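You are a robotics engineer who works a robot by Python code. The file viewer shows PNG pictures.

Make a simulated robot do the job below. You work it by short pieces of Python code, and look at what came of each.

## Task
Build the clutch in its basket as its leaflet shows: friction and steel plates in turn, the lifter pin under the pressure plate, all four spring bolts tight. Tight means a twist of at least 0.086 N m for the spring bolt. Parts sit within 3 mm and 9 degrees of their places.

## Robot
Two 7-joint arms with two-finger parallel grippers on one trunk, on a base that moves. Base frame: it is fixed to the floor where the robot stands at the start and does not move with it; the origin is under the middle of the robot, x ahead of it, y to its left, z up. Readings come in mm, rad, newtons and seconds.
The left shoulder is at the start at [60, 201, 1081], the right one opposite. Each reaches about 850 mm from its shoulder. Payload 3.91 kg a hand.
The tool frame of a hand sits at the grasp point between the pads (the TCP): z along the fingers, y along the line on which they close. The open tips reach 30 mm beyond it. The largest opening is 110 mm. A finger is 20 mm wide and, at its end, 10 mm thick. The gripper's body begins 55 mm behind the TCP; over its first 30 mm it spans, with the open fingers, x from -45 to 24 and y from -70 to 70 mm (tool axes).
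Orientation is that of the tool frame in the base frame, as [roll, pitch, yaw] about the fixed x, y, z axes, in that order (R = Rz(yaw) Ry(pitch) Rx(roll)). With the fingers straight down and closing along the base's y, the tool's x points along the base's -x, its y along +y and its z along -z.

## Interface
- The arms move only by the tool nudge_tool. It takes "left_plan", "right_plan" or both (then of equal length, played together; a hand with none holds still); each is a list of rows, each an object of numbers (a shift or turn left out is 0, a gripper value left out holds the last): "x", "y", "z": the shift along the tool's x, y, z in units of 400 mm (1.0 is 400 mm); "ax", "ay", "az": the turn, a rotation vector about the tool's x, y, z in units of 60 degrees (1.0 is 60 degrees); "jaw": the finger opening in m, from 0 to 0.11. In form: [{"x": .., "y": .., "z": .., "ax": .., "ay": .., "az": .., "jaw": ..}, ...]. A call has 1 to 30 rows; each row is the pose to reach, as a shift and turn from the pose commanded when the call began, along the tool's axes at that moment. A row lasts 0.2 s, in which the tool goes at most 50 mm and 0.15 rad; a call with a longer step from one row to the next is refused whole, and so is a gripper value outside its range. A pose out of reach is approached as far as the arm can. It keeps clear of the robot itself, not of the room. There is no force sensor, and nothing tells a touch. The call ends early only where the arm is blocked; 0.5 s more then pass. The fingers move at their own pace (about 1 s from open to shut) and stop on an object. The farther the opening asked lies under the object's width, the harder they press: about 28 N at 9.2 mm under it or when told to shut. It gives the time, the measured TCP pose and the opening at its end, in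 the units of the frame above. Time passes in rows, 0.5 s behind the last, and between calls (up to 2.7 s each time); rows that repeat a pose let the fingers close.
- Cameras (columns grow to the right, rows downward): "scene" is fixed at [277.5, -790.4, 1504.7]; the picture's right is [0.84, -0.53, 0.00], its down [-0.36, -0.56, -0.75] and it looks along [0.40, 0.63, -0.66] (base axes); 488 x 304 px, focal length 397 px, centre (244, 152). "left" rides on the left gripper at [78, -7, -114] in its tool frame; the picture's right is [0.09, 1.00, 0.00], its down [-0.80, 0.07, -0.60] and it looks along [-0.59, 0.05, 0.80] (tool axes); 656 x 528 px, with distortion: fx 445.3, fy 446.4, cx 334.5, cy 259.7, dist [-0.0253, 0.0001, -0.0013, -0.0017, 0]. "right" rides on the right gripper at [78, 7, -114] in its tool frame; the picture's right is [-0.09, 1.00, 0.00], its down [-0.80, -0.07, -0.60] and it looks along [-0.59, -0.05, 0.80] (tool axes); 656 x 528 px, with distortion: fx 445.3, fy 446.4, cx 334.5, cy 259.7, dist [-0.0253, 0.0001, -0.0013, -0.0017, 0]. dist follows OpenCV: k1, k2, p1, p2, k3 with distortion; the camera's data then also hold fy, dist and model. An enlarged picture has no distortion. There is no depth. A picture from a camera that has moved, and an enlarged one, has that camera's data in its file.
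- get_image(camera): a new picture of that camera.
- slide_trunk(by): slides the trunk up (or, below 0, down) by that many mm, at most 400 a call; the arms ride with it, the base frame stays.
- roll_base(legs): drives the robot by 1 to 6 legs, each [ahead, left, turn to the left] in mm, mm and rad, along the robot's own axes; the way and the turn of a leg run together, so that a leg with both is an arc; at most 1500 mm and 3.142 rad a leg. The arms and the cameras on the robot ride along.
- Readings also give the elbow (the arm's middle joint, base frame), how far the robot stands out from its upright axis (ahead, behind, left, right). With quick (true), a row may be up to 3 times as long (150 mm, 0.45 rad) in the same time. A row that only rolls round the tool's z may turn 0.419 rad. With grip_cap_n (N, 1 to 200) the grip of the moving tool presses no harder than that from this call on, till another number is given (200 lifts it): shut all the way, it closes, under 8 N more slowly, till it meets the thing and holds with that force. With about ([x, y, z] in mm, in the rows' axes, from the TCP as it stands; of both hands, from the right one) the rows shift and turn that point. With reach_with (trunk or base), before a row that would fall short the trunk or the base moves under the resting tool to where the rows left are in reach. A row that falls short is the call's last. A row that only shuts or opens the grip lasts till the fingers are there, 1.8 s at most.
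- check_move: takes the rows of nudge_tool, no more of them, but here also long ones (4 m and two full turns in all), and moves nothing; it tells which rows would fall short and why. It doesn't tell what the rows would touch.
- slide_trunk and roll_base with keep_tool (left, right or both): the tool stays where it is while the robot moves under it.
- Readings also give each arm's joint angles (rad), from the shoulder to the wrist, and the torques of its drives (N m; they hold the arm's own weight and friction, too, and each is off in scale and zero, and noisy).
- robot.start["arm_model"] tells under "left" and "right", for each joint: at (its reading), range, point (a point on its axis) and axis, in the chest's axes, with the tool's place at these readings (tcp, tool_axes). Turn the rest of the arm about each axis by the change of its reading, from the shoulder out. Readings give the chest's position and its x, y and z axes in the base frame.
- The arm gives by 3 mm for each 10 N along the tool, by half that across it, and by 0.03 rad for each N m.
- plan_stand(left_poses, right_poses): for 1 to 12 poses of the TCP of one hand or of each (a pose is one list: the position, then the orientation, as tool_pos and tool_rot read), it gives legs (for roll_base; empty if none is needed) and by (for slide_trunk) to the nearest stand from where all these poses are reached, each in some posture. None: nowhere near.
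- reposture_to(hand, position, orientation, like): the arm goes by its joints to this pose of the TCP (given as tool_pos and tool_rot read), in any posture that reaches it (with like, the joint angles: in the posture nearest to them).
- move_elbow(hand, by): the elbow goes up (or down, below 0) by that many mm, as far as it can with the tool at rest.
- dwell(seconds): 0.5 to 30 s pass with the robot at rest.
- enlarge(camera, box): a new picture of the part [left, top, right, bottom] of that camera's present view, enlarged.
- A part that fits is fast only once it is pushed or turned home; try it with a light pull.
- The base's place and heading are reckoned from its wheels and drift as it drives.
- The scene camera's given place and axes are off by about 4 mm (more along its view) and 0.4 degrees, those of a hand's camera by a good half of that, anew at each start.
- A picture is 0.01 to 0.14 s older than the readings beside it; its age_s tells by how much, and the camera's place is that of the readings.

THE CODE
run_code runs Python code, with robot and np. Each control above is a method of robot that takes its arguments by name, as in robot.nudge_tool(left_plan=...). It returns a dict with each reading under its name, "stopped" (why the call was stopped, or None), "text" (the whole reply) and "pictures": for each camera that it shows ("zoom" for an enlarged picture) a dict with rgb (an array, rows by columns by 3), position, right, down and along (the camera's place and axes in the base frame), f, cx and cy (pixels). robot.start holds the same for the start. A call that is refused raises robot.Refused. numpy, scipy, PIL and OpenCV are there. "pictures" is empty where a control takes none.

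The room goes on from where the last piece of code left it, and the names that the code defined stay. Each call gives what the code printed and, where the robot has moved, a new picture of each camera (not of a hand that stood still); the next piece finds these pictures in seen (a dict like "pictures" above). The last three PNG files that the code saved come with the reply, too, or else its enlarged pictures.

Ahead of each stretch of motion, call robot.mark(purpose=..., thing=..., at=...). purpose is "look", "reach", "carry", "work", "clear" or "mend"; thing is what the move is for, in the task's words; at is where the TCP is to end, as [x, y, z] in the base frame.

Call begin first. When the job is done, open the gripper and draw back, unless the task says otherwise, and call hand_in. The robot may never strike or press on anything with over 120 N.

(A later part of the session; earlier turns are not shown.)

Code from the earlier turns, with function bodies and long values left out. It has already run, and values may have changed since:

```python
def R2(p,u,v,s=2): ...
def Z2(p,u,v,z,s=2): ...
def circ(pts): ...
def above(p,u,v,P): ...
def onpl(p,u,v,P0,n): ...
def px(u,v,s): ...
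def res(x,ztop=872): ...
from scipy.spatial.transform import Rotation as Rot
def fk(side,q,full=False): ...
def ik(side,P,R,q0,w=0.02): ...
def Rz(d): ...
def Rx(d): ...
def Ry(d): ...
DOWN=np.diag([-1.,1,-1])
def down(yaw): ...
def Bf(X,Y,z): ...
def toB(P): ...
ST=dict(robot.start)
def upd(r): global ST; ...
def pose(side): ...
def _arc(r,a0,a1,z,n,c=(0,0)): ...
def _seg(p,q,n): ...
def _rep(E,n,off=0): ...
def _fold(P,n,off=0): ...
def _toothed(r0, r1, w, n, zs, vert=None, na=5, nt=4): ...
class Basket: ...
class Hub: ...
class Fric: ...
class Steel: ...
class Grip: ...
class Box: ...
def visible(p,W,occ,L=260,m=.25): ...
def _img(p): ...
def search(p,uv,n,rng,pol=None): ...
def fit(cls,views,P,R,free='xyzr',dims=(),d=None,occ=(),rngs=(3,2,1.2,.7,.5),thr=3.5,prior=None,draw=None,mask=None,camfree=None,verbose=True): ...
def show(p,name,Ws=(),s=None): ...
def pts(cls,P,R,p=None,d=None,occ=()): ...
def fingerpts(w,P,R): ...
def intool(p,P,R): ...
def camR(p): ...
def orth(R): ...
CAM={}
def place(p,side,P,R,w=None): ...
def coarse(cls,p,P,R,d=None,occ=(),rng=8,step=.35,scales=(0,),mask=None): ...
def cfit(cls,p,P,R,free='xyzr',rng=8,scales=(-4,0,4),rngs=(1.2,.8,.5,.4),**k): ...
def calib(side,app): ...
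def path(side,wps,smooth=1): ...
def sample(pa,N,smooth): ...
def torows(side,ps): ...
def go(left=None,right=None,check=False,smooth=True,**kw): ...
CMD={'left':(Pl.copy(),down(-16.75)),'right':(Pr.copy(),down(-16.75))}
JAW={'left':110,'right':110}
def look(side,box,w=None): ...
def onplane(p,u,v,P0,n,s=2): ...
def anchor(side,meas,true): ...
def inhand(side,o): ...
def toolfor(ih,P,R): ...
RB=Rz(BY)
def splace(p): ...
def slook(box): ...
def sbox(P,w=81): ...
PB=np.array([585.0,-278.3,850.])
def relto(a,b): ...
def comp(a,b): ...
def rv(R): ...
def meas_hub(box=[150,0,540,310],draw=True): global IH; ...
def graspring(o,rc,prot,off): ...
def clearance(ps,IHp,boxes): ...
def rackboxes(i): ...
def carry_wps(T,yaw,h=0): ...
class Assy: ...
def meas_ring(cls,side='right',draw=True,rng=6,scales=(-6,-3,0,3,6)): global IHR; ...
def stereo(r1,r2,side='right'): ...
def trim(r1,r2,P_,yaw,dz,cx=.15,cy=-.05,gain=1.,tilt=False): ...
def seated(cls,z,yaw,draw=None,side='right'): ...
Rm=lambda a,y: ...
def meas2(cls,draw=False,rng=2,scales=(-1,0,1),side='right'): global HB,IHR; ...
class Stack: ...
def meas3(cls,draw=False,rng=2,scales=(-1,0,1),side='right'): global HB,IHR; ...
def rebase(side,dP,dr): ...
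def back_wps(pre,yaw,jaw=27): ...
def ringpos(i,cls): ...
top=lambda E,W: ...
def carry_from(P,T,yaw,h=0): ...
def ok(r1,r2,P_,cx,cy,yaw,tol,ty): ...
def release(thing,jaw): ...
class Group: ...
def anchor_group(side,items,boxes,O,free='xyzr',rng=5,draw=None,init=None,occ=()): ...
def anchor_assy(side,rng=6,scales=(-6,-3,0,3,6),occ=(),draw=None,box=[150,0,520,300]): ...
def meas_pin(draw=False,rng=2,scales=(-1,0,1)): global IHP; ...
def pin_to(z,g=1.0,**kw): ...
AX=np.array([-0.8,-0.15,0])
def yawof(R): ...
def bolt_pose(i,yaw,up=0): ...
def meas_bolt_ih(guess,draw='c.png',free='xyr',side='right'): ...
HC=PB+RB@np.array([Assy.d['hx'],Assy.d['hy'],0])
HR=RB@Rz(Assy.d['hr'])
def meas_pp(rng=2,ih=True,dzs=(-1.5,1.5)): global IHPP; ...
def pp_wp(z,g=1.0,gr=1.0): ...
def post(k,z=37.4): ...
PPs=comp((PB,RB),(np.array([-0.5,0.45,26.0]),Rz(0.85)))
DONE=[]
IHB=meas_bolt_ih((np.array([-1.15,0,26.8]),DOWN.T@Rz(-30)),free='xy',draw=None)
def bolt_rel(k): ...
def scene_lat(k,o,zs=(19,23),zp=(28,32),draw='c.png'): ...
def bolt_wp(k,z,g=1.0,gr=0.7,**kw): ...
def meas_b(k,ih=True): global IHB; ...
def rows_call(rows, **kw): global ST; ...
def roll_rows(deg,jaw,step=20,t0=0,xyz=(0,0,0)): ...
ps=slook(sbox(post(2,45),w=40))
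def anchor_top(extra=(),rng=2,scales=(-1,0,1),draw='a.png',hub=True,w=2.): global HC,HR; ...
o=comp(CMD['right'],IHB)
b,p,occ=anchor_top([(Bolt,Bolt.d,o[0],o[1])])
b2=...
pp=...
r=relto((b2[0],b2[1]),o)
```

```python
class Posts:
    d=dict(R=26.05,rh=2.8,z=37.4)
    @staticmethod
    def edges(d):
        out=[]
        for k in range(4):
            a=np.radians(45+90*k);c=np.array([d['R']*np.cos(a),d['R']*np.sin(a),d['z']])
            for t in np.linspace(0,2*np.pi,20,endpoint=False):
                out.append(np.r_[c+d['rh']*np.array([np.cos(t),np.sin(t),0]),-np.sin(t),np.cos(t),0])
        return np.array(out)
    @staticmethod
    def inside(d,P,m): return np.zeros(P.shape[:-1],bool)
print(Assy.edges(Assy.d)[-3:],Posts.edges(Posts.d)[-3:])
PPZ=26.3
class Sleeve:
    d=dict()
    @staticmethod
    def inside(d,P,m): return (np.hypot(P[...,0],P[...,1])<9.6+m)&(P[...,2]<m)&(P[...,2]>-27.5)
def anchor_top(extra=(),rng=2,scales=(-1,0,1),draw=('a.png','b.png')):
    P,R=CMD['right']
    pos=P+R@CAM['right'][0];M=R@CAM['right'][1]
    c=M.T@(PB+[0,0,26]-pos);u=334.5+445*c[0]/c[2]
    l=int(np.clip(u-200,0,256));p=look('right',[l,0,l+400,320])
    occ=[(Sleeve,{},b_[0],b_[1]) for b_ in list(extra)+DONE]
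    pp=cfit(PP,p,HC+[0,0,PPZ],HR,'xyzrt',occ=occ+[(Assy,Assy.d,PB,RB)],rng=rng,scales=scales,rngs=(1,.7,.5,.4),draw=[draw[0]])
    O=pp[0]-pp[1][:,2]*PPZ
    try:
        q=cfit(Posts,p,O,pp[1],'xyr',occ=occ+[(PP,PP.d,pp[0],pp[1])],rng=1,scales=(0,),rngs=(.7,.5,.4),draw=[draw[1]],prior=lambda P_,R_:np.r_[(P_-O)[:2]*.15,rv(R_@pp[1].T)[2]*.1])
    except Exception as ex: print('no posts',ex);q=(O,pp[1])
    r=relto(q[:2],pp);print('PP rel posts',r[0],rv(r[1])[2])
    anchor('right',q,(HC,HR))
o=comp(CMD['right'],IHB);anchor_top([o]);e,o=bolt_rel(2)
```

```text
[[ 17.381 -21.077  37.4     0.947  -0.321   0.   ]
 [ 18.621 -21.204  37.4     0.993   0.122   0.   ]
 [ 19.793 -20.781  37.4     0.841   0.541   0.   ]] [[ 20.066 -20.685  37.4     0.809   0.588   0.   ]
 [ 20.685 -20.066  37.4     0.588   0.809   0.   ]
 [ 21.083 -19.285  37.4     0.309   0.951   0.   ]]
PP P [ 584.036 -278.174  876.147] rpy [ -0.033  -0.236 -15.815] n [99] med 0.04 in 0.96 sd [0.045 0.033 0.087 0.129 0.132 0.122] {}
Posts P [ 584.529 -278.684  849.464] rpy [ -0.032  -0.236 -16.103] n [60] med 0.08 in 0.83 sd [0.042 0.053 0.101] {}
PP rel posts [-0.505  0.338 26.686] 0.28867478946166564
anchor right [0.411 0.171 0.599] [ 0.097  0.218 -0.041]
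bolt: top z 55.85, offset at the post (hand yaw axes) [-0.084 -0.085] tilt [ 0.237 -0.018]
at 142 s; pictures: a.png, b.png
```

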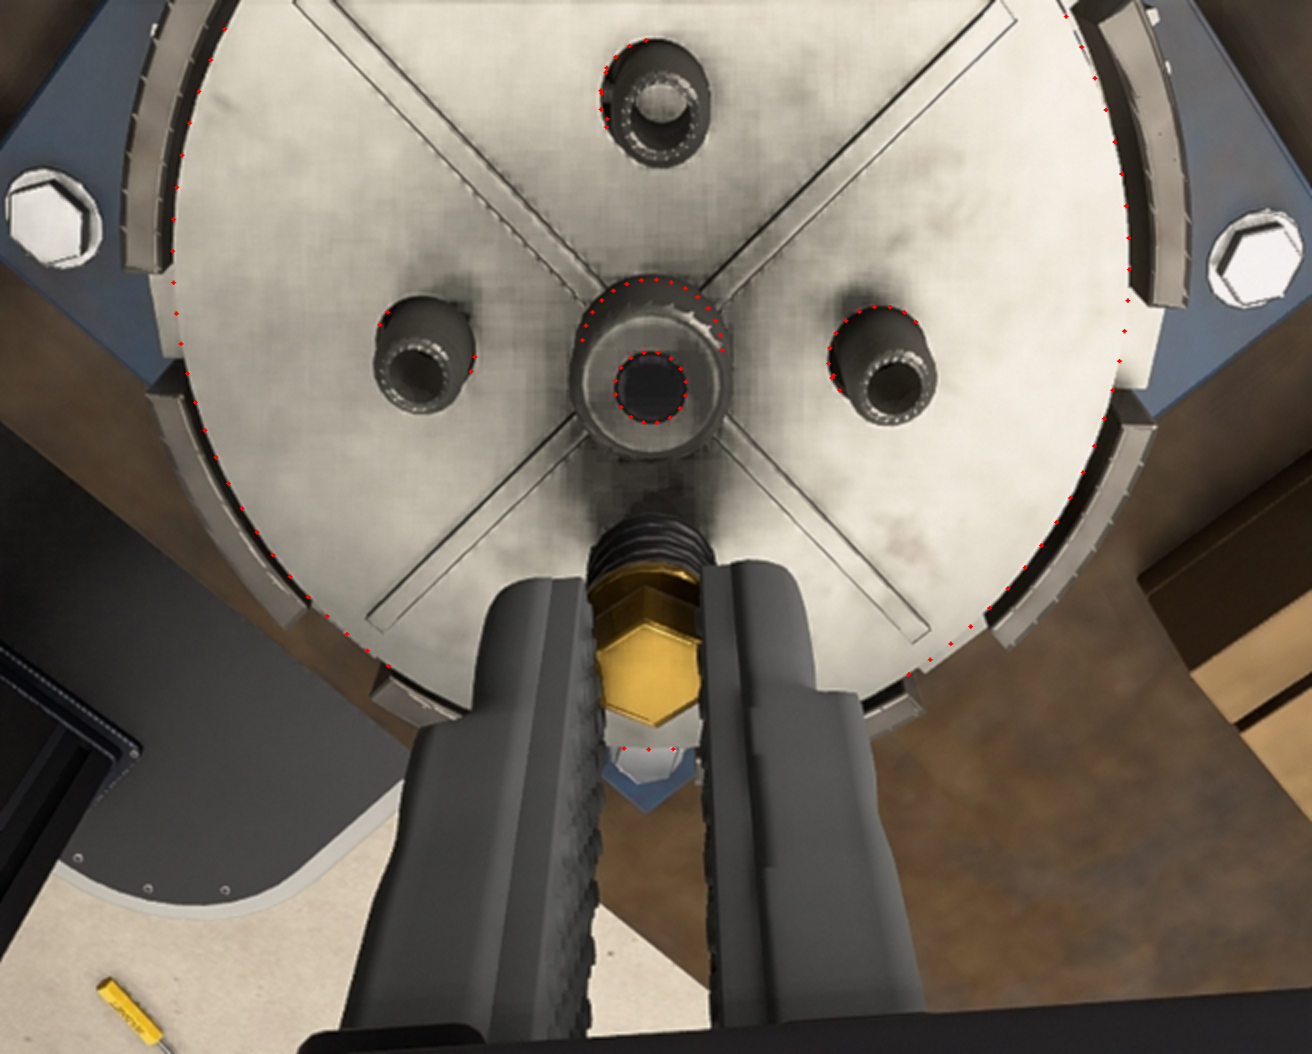

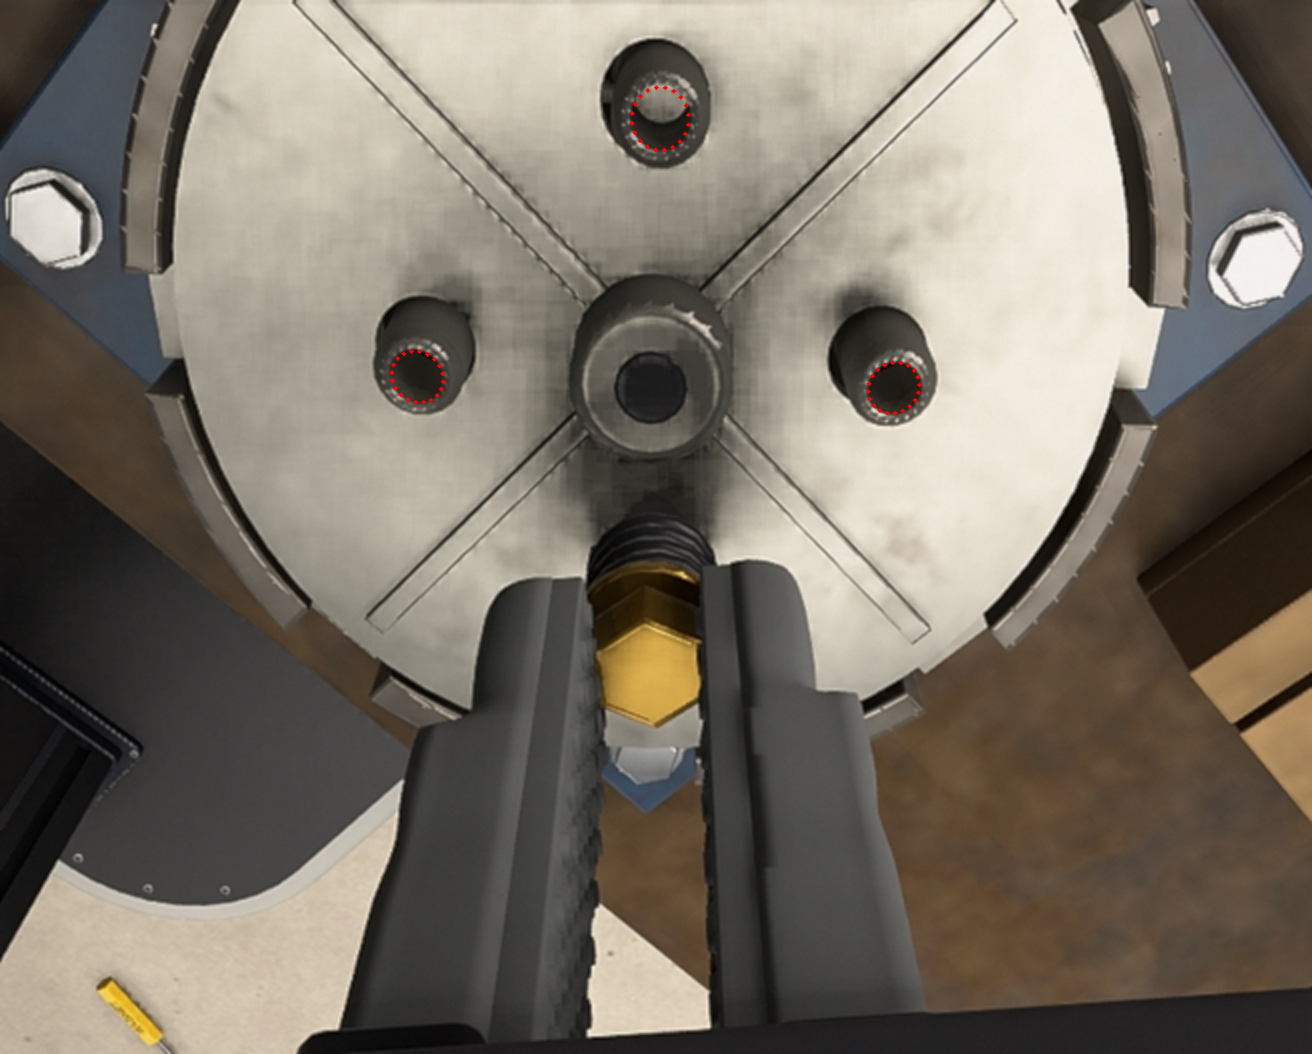

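```python
def anchor_top(extra=(),rng=2,scales=(-1,0,1),draw=('a.png','b.png')):
    P,R=CMD['right']
    pos=P+R@CAM['right'][0];M=R@CAM['right'][1]
    c=M.T@(PB+[0,0,26]-pos);u=334.5+445*c[0]/c[2]
    l=int(np.clip(u-200,0,256));p=look('right',[l,0,l+400,320])
    occ=[(Sleeve,{},b_[0],b_[1]) for b_ in list(extra)+DONE]
    pp=cfit(PP,p,HC+[0,0,PPZ],HR,'xyzrt',occ=occ+[(Assy,Assy.d,PB,RB)],rng=rng,scales=scales,rngs=(1,.7,.5,.4),draw=[draw[0]])
    O=pp[0]-pp[1][:,2]*PPZ;oc=occ+[(PP,PP.d,pp[0],pp[1])]
    try:
        pr=lambda P_,R_:np.r_[(P_-O)[:2]*.15,rv(R_@pp[1].T)[2]*.1]
        q=cfit(Posts,p,O,pp[1],'xyr',occ=oc,rng=1,scales=(0,),rngs=(.7,.5,.4),prior=pr,verbose=False)
        v=q[0]+[0,0,37.4]-pos;Q=q[0]+v*(O[2]-q[0][2])/v[2]
        q=fit(Posts,[p],Q,q[1],'xyr',occ=oc,rngs=(.5,.4,.3),draw=[draw[1]],prior=pr)
    except Exception as ex: print('no posts',ex);q=(O,pp[1])
    r=relto(q[:2],pp);print('PP rel posts',r[0],rv(r[1])[2])
    anchor('right',q,(HC,HR))
rows=[(0,0,0,12,4),(0,0,0,20,4),(0,0,0,20,21)]+roll_rows(-360,21,step=22,t0=20)
print(len(rows))
r=rows_call(rows)
print({k:v for k,v in ST.items() if 'allow' in k or 'elbow' in k})
def meas_free(k,z,yaw):
    "bolt standing in post k, fingers open: anchor, then its pose in world and in the hand"
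    g=(post(k,z),Rz(yaw));anchor_top([g],rng=3)
    p=look('right',[280,150,380,240]);ps=slook(sbox(post(k,45),w=40))
    o=cfit(Bolt,p,g[0],g[1],'xyr',rng=1,scales=(0,),rngs=(.8,.5,.4,.3),draw=['c.png'])
    pos=p['position'];v=o[0]-pos;t=(post(k,z)-pos)[:2]@v[:2]/(v[:2]@v[:2]);Q=pos+t*v
    o=fit(Bolt,[p],Q,o[1],'xyr',rngs=(.5,.4,.3),draw=['c.png'],verbose=False)
    ih=inhand('right',o);print('bolt top z %.2f'%(o[0][2]-850),'off post',(o[0]-post(k))[:2],'yaw %.1f'%yawof(o[1]),'in hand',ih[0],rv(DOWN.T@ih[1])[2])
    return o,ih
ob,ih=meas_free(2,55.3,yawof(CMD['right'][1]@DOWN.T)-30)
```

```text
21
t 147.2 stopped None pos [561.7, -291.5, 934.0] rot err [-0.265  0.248  0.178] grip 21.1 q [-0.227, 0.822, 0.354, 1.696, -0.702, 0.974, -2.709] tq [-4.95, -14.73, 3.79, -3.91, 0.07, -0.08, 0.05]
{'left_elbow': [384.2, 78.5, 1388.6], 'right_elbow': [362.3, -454.8, 1311.9], "right joints allow a turn about the tool's z of": [6.283, -0.524]}
PP P [ 584.094 -277.455  878.36 ] rpy [  0.288  -0.061 -16.441] n [99] med 0.04 in 0.95 sd [0.042 0.031 0.093 0.115 0.116 0.1  ] {}
Posts P [ 584.285 -278.16   852.061] rpy [  0.289  -0.06  -16.667] n [59] med 0.09 in 0.95 sd [0.048 0.06  0.105] {}
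PP rel posts [-0.357  0.753 26.297] 0.2254699402670227
anchor right [ 0.657 -0.058 -1.953] [-0.26   0.139  0.522]
Bolt P [ 561.687 -291.107  905.54 ] rpy [  0.      0.    166.395] n [96] med 0.09 in 0.95 sd [0.056 0.042 0.754] {}
bolt top z 55.80 off post [ 0.001 -0.122] yaw 166.3 in hand [-1.714 -0.084 24.899] -29.533346141781756
at 147 s; pictures: scene, right, a.png, b.png, c.png
```

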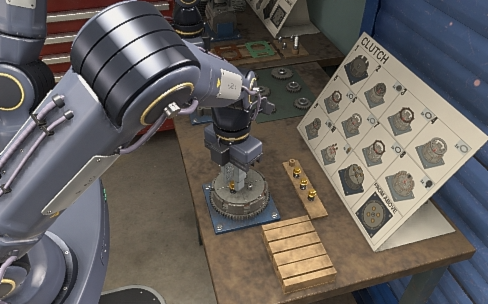

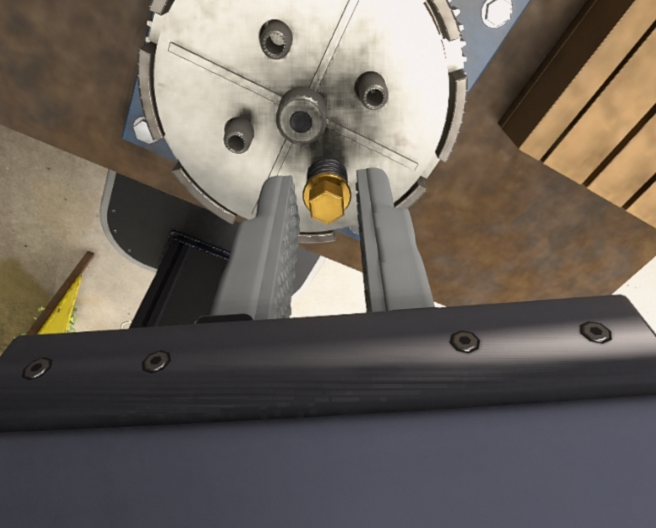

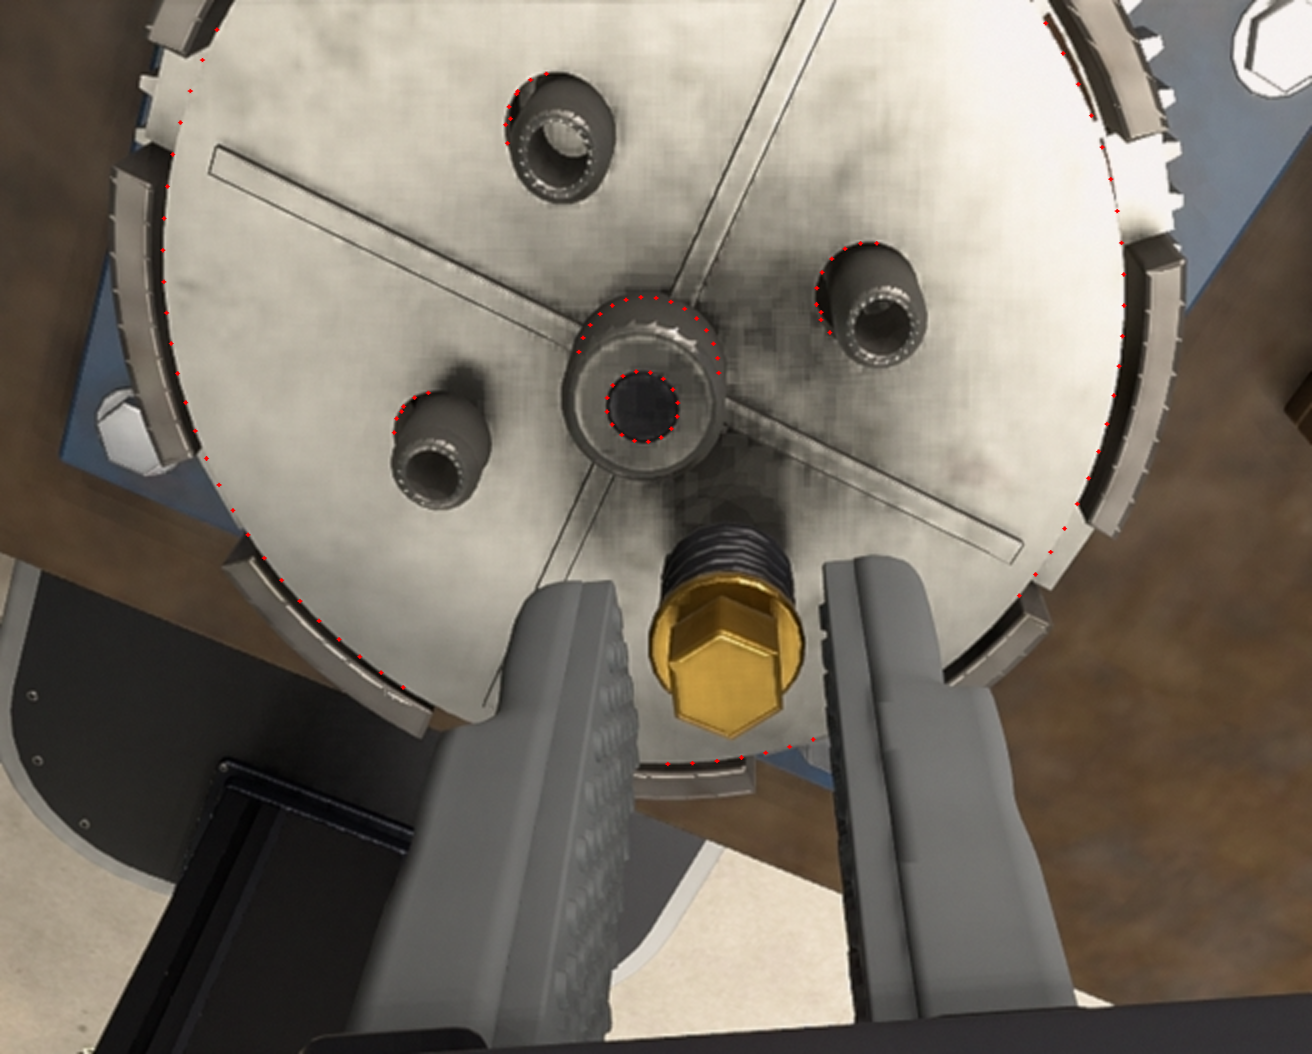

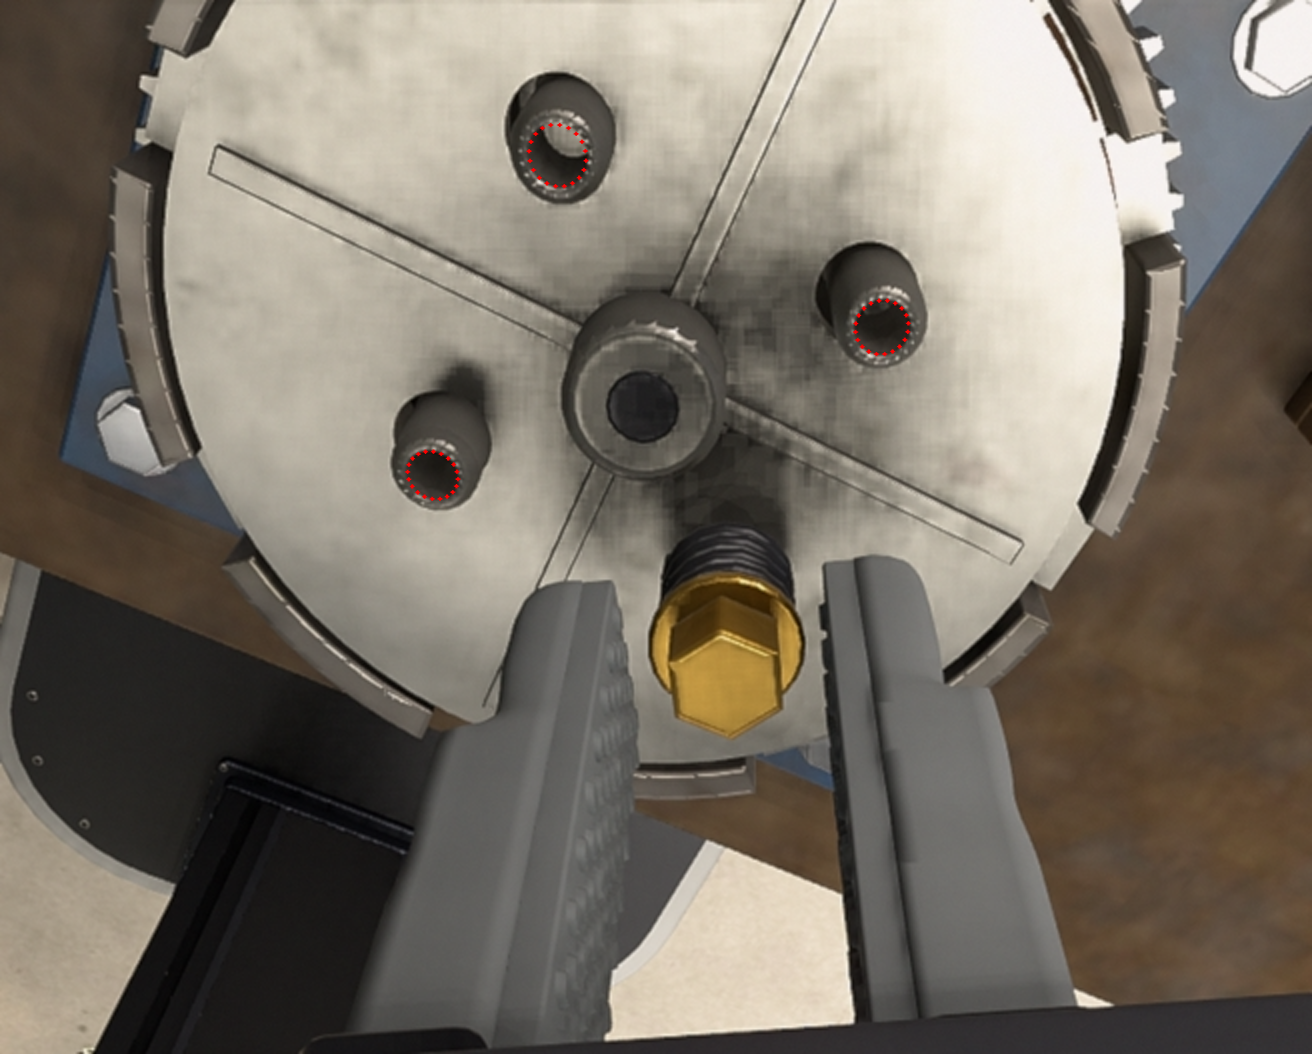

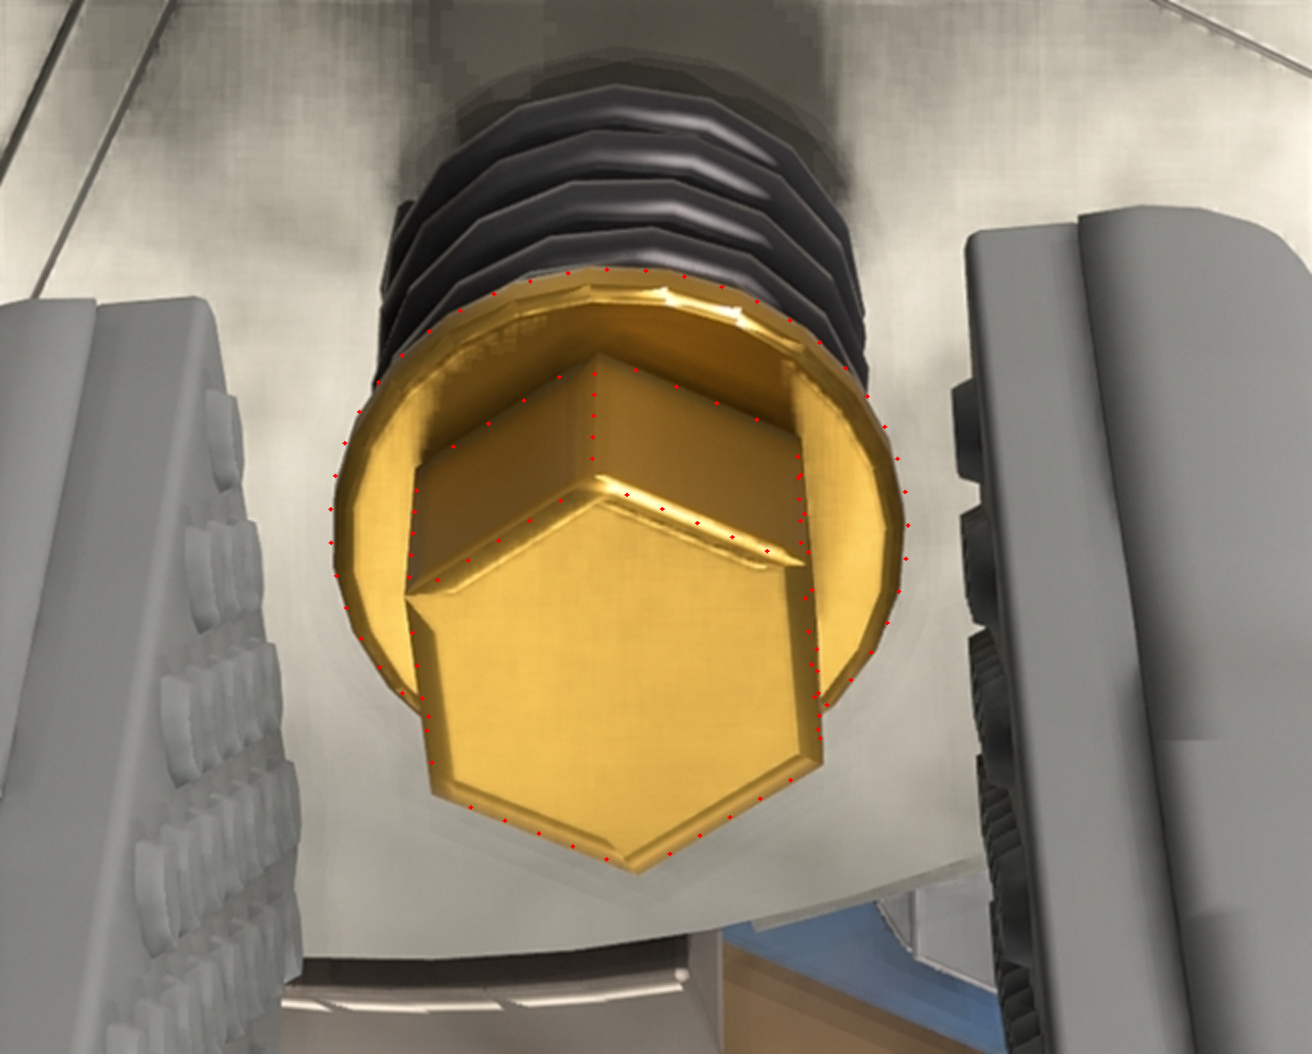

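```python
LOG=[]
def scene_z(k,o,draw='c.png'):
    ps=slook(sbox(post(k,45),w=48))
    occ=[(Grip,dict(w=ST['right_grip_width']),*CMD['right'])]
    s=cfit(Bolt,ps,o[0],o[1],'xyr',rng=1.5,scales=(0,),occ=occ,rngs=(.8,.5,.4,.3),draw=[draw])
    pos=ps['position'];v=s[0]-pos;t=(post(k)-pos)[:2]@v[:2]/(v[:2]@v[:2]);Q=pos+t*v
    print('scene: top z %.2f'%(Q[2]-850),'lateral',(Q-post(k))[:2],'yaw %.1f'%yawof(s[1]));LOG.append((ST['time_s'],k,Q[2]-850,yawof(s[1]),ps));return Q
Q=scene_z(2,ob)
```

```text
Bolt P [ 561.926 -291.125  905.615] rpy [  0.      0.    164.565] n [50] med 0.08 in 0.89 sd [0.061 0.078 1.676] {}
scene: top z 55.52 lateral [ 0.152 -0.087] yaw 164.6
at 147 s; pictures: c.png
```

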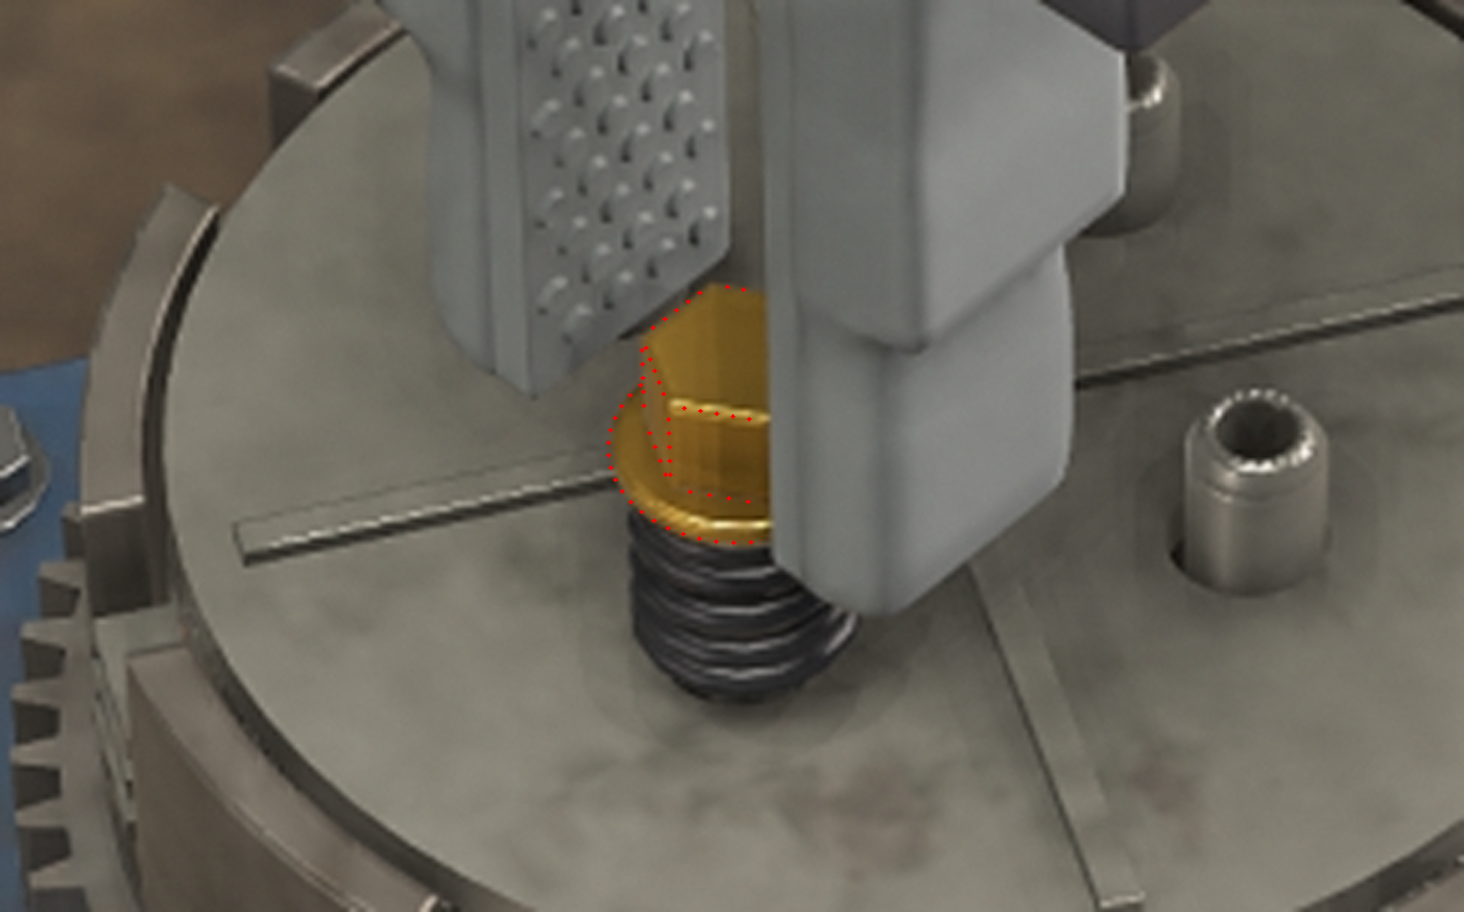

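```python
s=(-0.6,0,0)
rows=[(*s,0,21),(*s,0,7.5),(-0.6,0,0.5,6,7.5)]+roll_rows(354,7.5,step=21,t0=6,xyz=(-0.6,0,0.5))
rows=[(*s,0,14)]+rows[1:]
print(len(rows))
r=rows_call(rows)
IHB=(np.array([-0.9,0,25.1]),DOWN.T@Rz(-30))
IHB=meas_bolt_ih(IHB,free='xy',draw=None);o=comp(CMD['right'],IHB);anchor_top([o]);e,o=bolt_rel(2)
Q=scene_z(2,o)
```

```text
21
t 152.6 stopped None pos [560.1, -291.5, 934.2] rot err [ 0.055 -0.113 -0.516] grip 11.5 q [-1.187, 1.169, -1.119, 1.705, 0.799, 1.019, 2.442] tq [-3.69, -14.63, -3.78, -3.34, -0.28, 0.14, -0.02]
Bolt P [ 562.278 -290.998  905.101] rpy [  0.052  -0.112 165.814] n [39] med 0.05 in 1.00 sd [0.05  0.076] {}
bolt in hand [-0.648 -0.042 25.099] [  0.   0. -30.]
PP P [ 585.211 -278.081  876.011] rpy [ -0.096   0.099 -15.805] n [107] med 0.04 in 0.96 sd [0.042 0.031 0.097 0.108 0.12  0.088] {}
Posts P [ 584.685 -278.562  849.711] rpy [ -0.096   0.099 -16.101] n [60] med 0.08 in 0.94 sd [0.05  0.063 0.11 ] {}
PP rel posts [ 0.326  0.564 26.302] 0.2957011614612877
anchor right [-0.232  0.098  0.229] [ 0.065 -0.122 -0.044]
bolt: top z 55.33, offset at the post (hand yaw axes) [-0.3   -0.026] tilt [ 0.042 -0.   ]
Bolt P [ 561.413 -291.286  904.617] rpy [ -0.04   -0.012 163.557] n [26] med 0.07 in 0.90 sd [0.067 0.157 2.186] {}
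scene: top z 54.12 lateral [-0.164  0.094] yaw 163.6
at 153 s; pictures: scene, right, a.png, b.png, c.png
```

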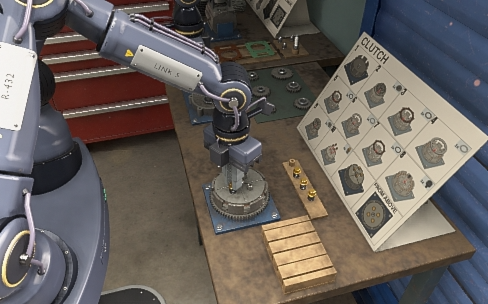

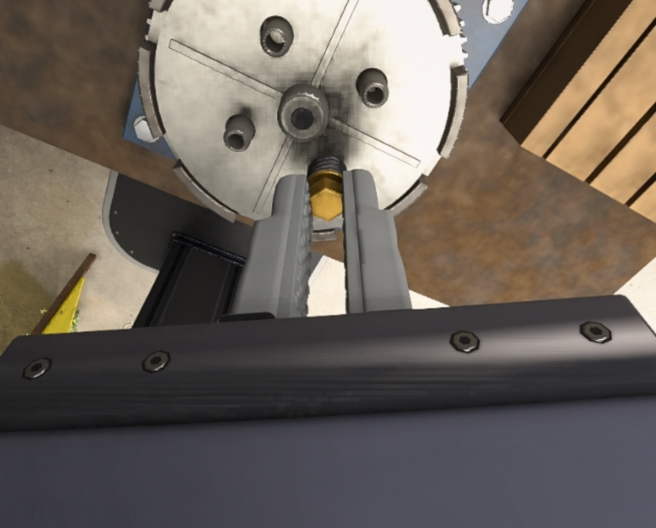

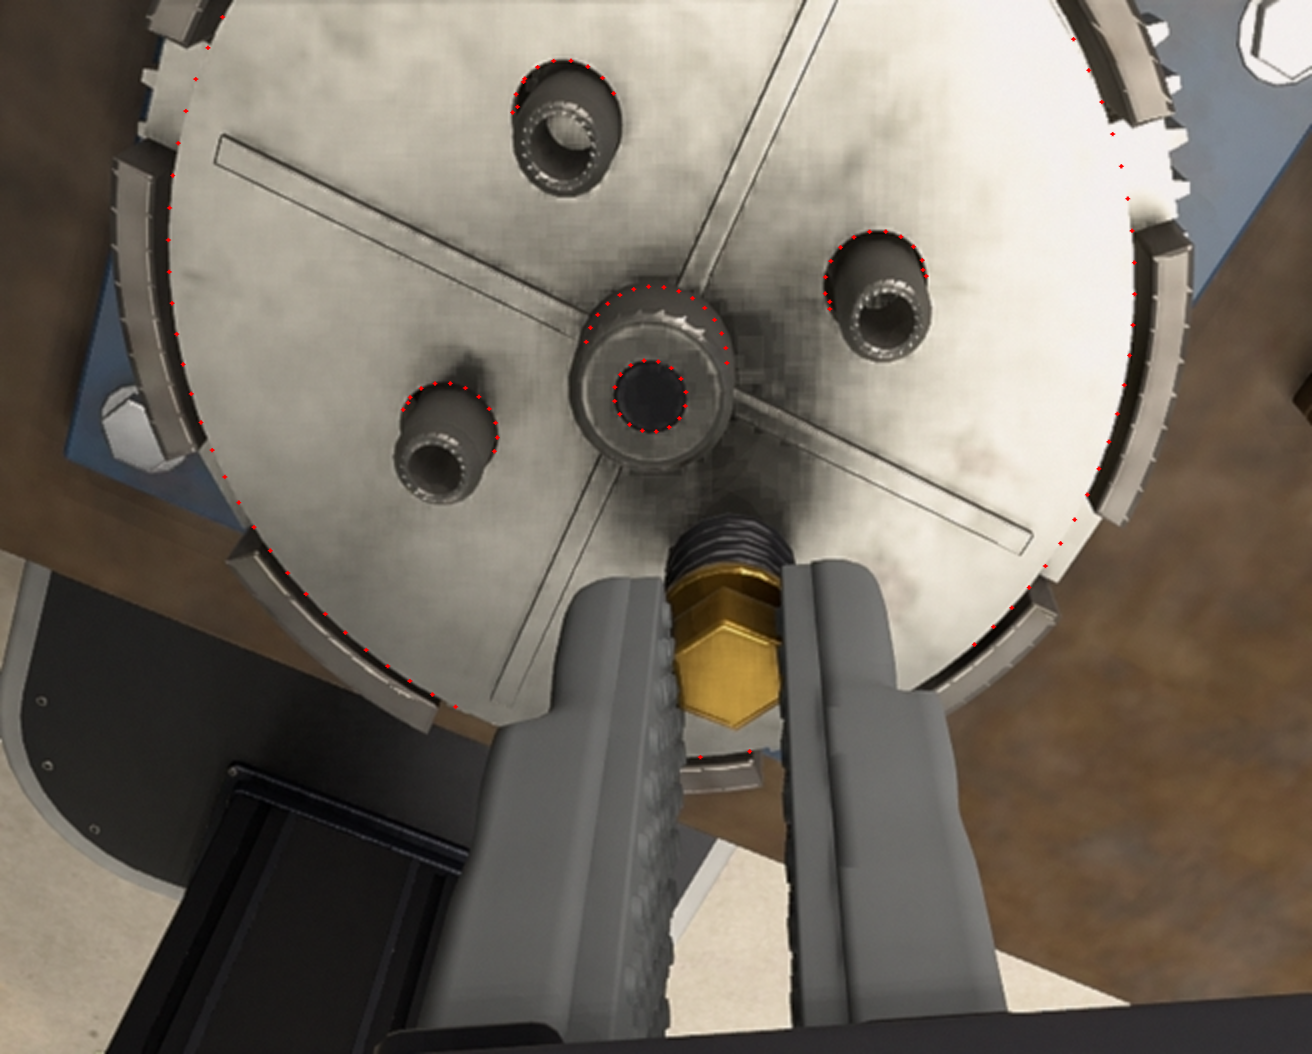

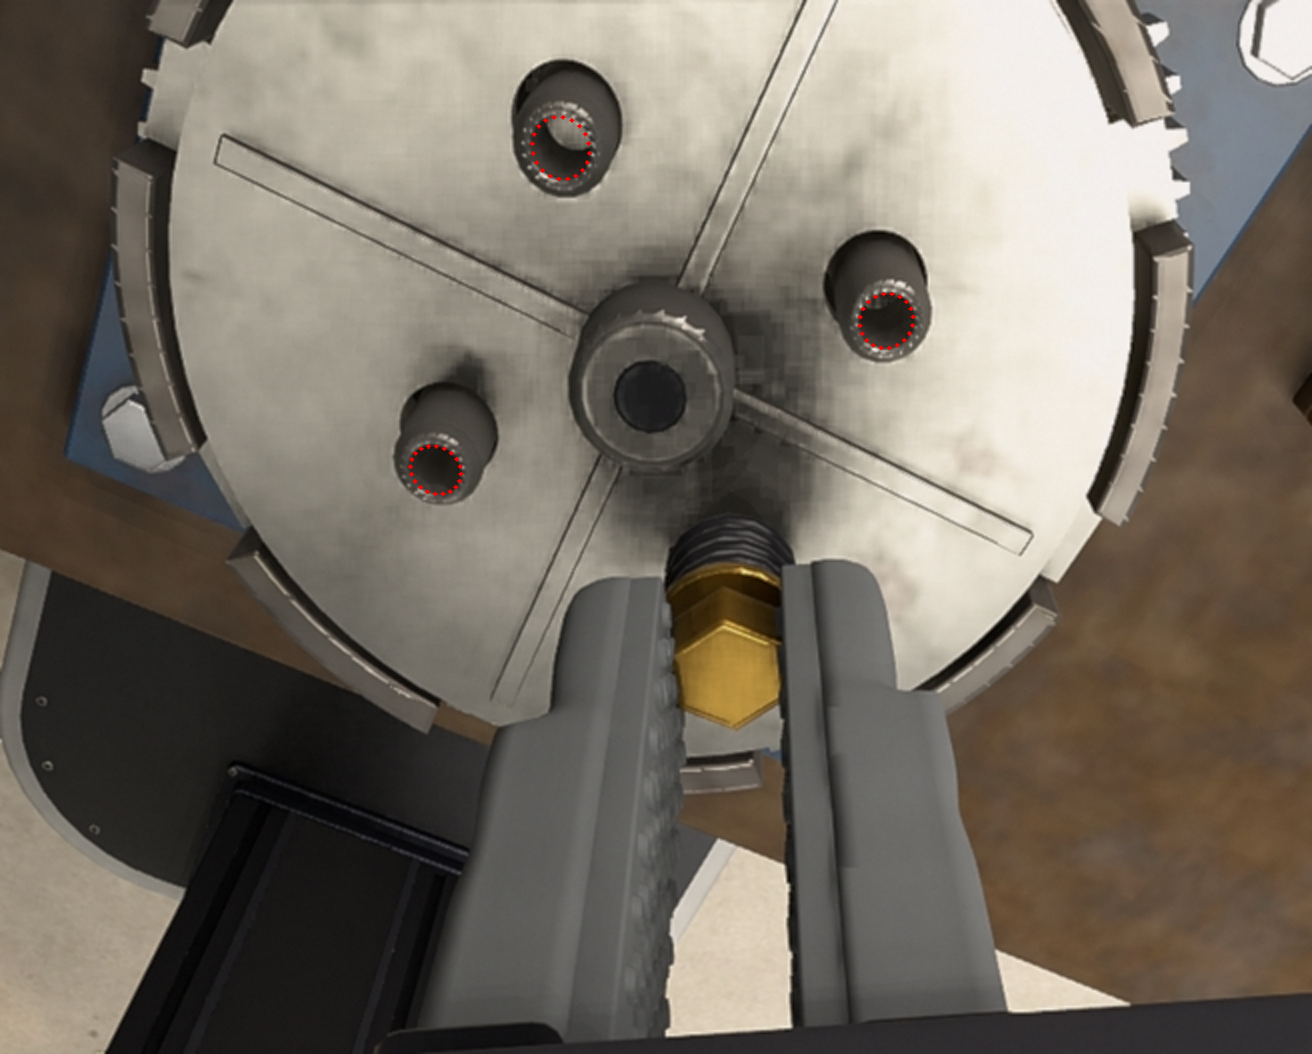

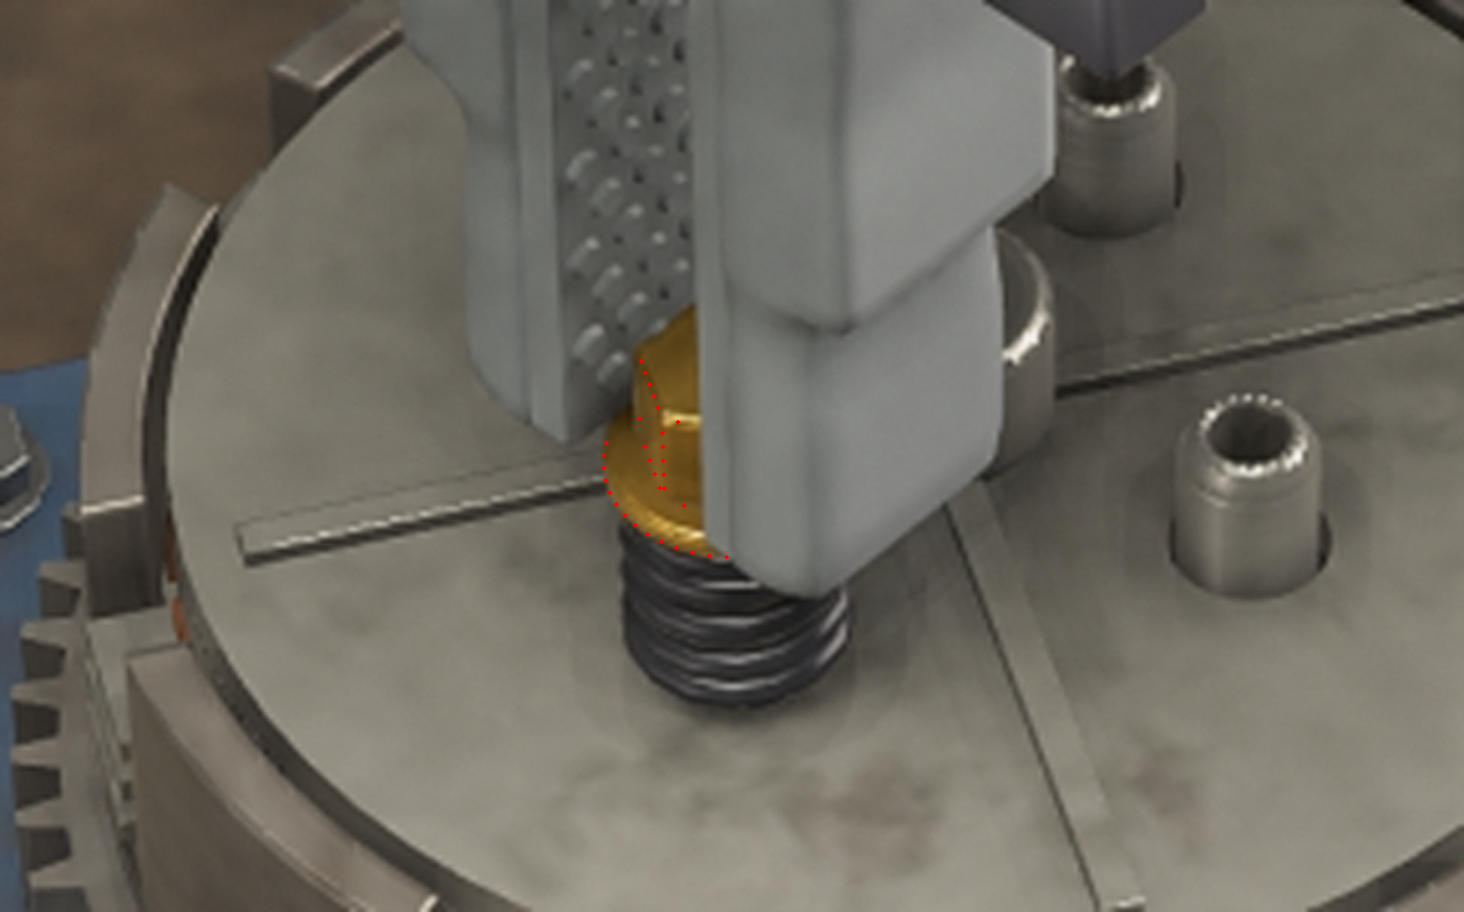

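```python
def wind_back(k,z,deg=360,jaw=21):
    rows=[(0,0,0,0,jaw)]+roll_rows(-deg,jaw,step=22)
    rows_call(rows)
    ob,ih=meas_free(k,z,yawof(CMD['right'][1]@DOWN.T)-30)
    scene_z(k,ob);return ob,ih
def stroke(ih,deg=360,jaw=7.5,feed=0.5,step=21,zt=25.2):
    ex=np.array([ih[0][0]-AX[0],ih[0][1]-AX[1],ih[0][2]-zt]);ex=np.where(np.abs(ex)<0.35,0,0.7*ex)
    a=((rv(DOWN.T@ih[1])[2]+30+30)%60-30);a=-a if abs(a)>1.5 else 0   # flats square to the pads
    s=tuple(ex);s2=(ex[0],ex[1],ex[2]+feed);print('trim',ex,a)
    rows=([(*s,a,15)] if (np.any(ex) or a) else [])+[(*s,a,jaw),(*s2,a+6,jaw)]+roll_rows(deg-6-a,jaw,step=step,t0=a+6,xyz=s2)
    return rows_call(rows)
ob,ih=wind_back(2,54.7)
```

```text
t 157.3 stopped None pos [559.4, -292.4, 933.9] rot err [-0.152  0.267 -0.071] grip 21.3 q [-0.225, 0.819, 0.356, 1.703, -0.707, 0.972, -2.707] tq [-5.55, -15.12, 3.69, -4.11, 0.07, 0.05, 0.08]
PP P [ 585.874 -277.208  876.286] rpy [  0.236  -0.106 -16.29 ] n [107] med 0.04 in 0.96 sd [0.041 0.029 0.098 0.112 0.121 0.083] {}
Posts P [ 585.524 -277.518  849.986] rpy [  0.236  -0.105 -16.638] n [59] med 0.09 in 0.92 sd [0.049 0.059 0.101] {}
PP rel posts [ 0.294  0.505 26.297] 0.3485084912487105
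anchor right [-0.542 -0.79   0.125] [-0.197  0.167  0.494]
Bolt P [ 561.765 -291.094  904.73 ] rpy [  0.      0.    167.168] n [97] med 0.09 in 0.99 sd [0.049 0.041 0.656] {}
bolt top z 54.86 off post [ 0.01  -0.119] yaw 167.1 in hand [-0.129 -0.592 25.693] -29.122450406064218
Bolt P [ 561.333 -290.953  904.673] rpy [  0.      0.    166.546] n [48] med 0.08 in 0.92 sd [0.063 0.075 1.574] {}
scene: top z 54.43 lateral [-0.368  0.212] yaw 166.5
at 157 s; pictures: scene, right, a.png, b.png, c.png
```

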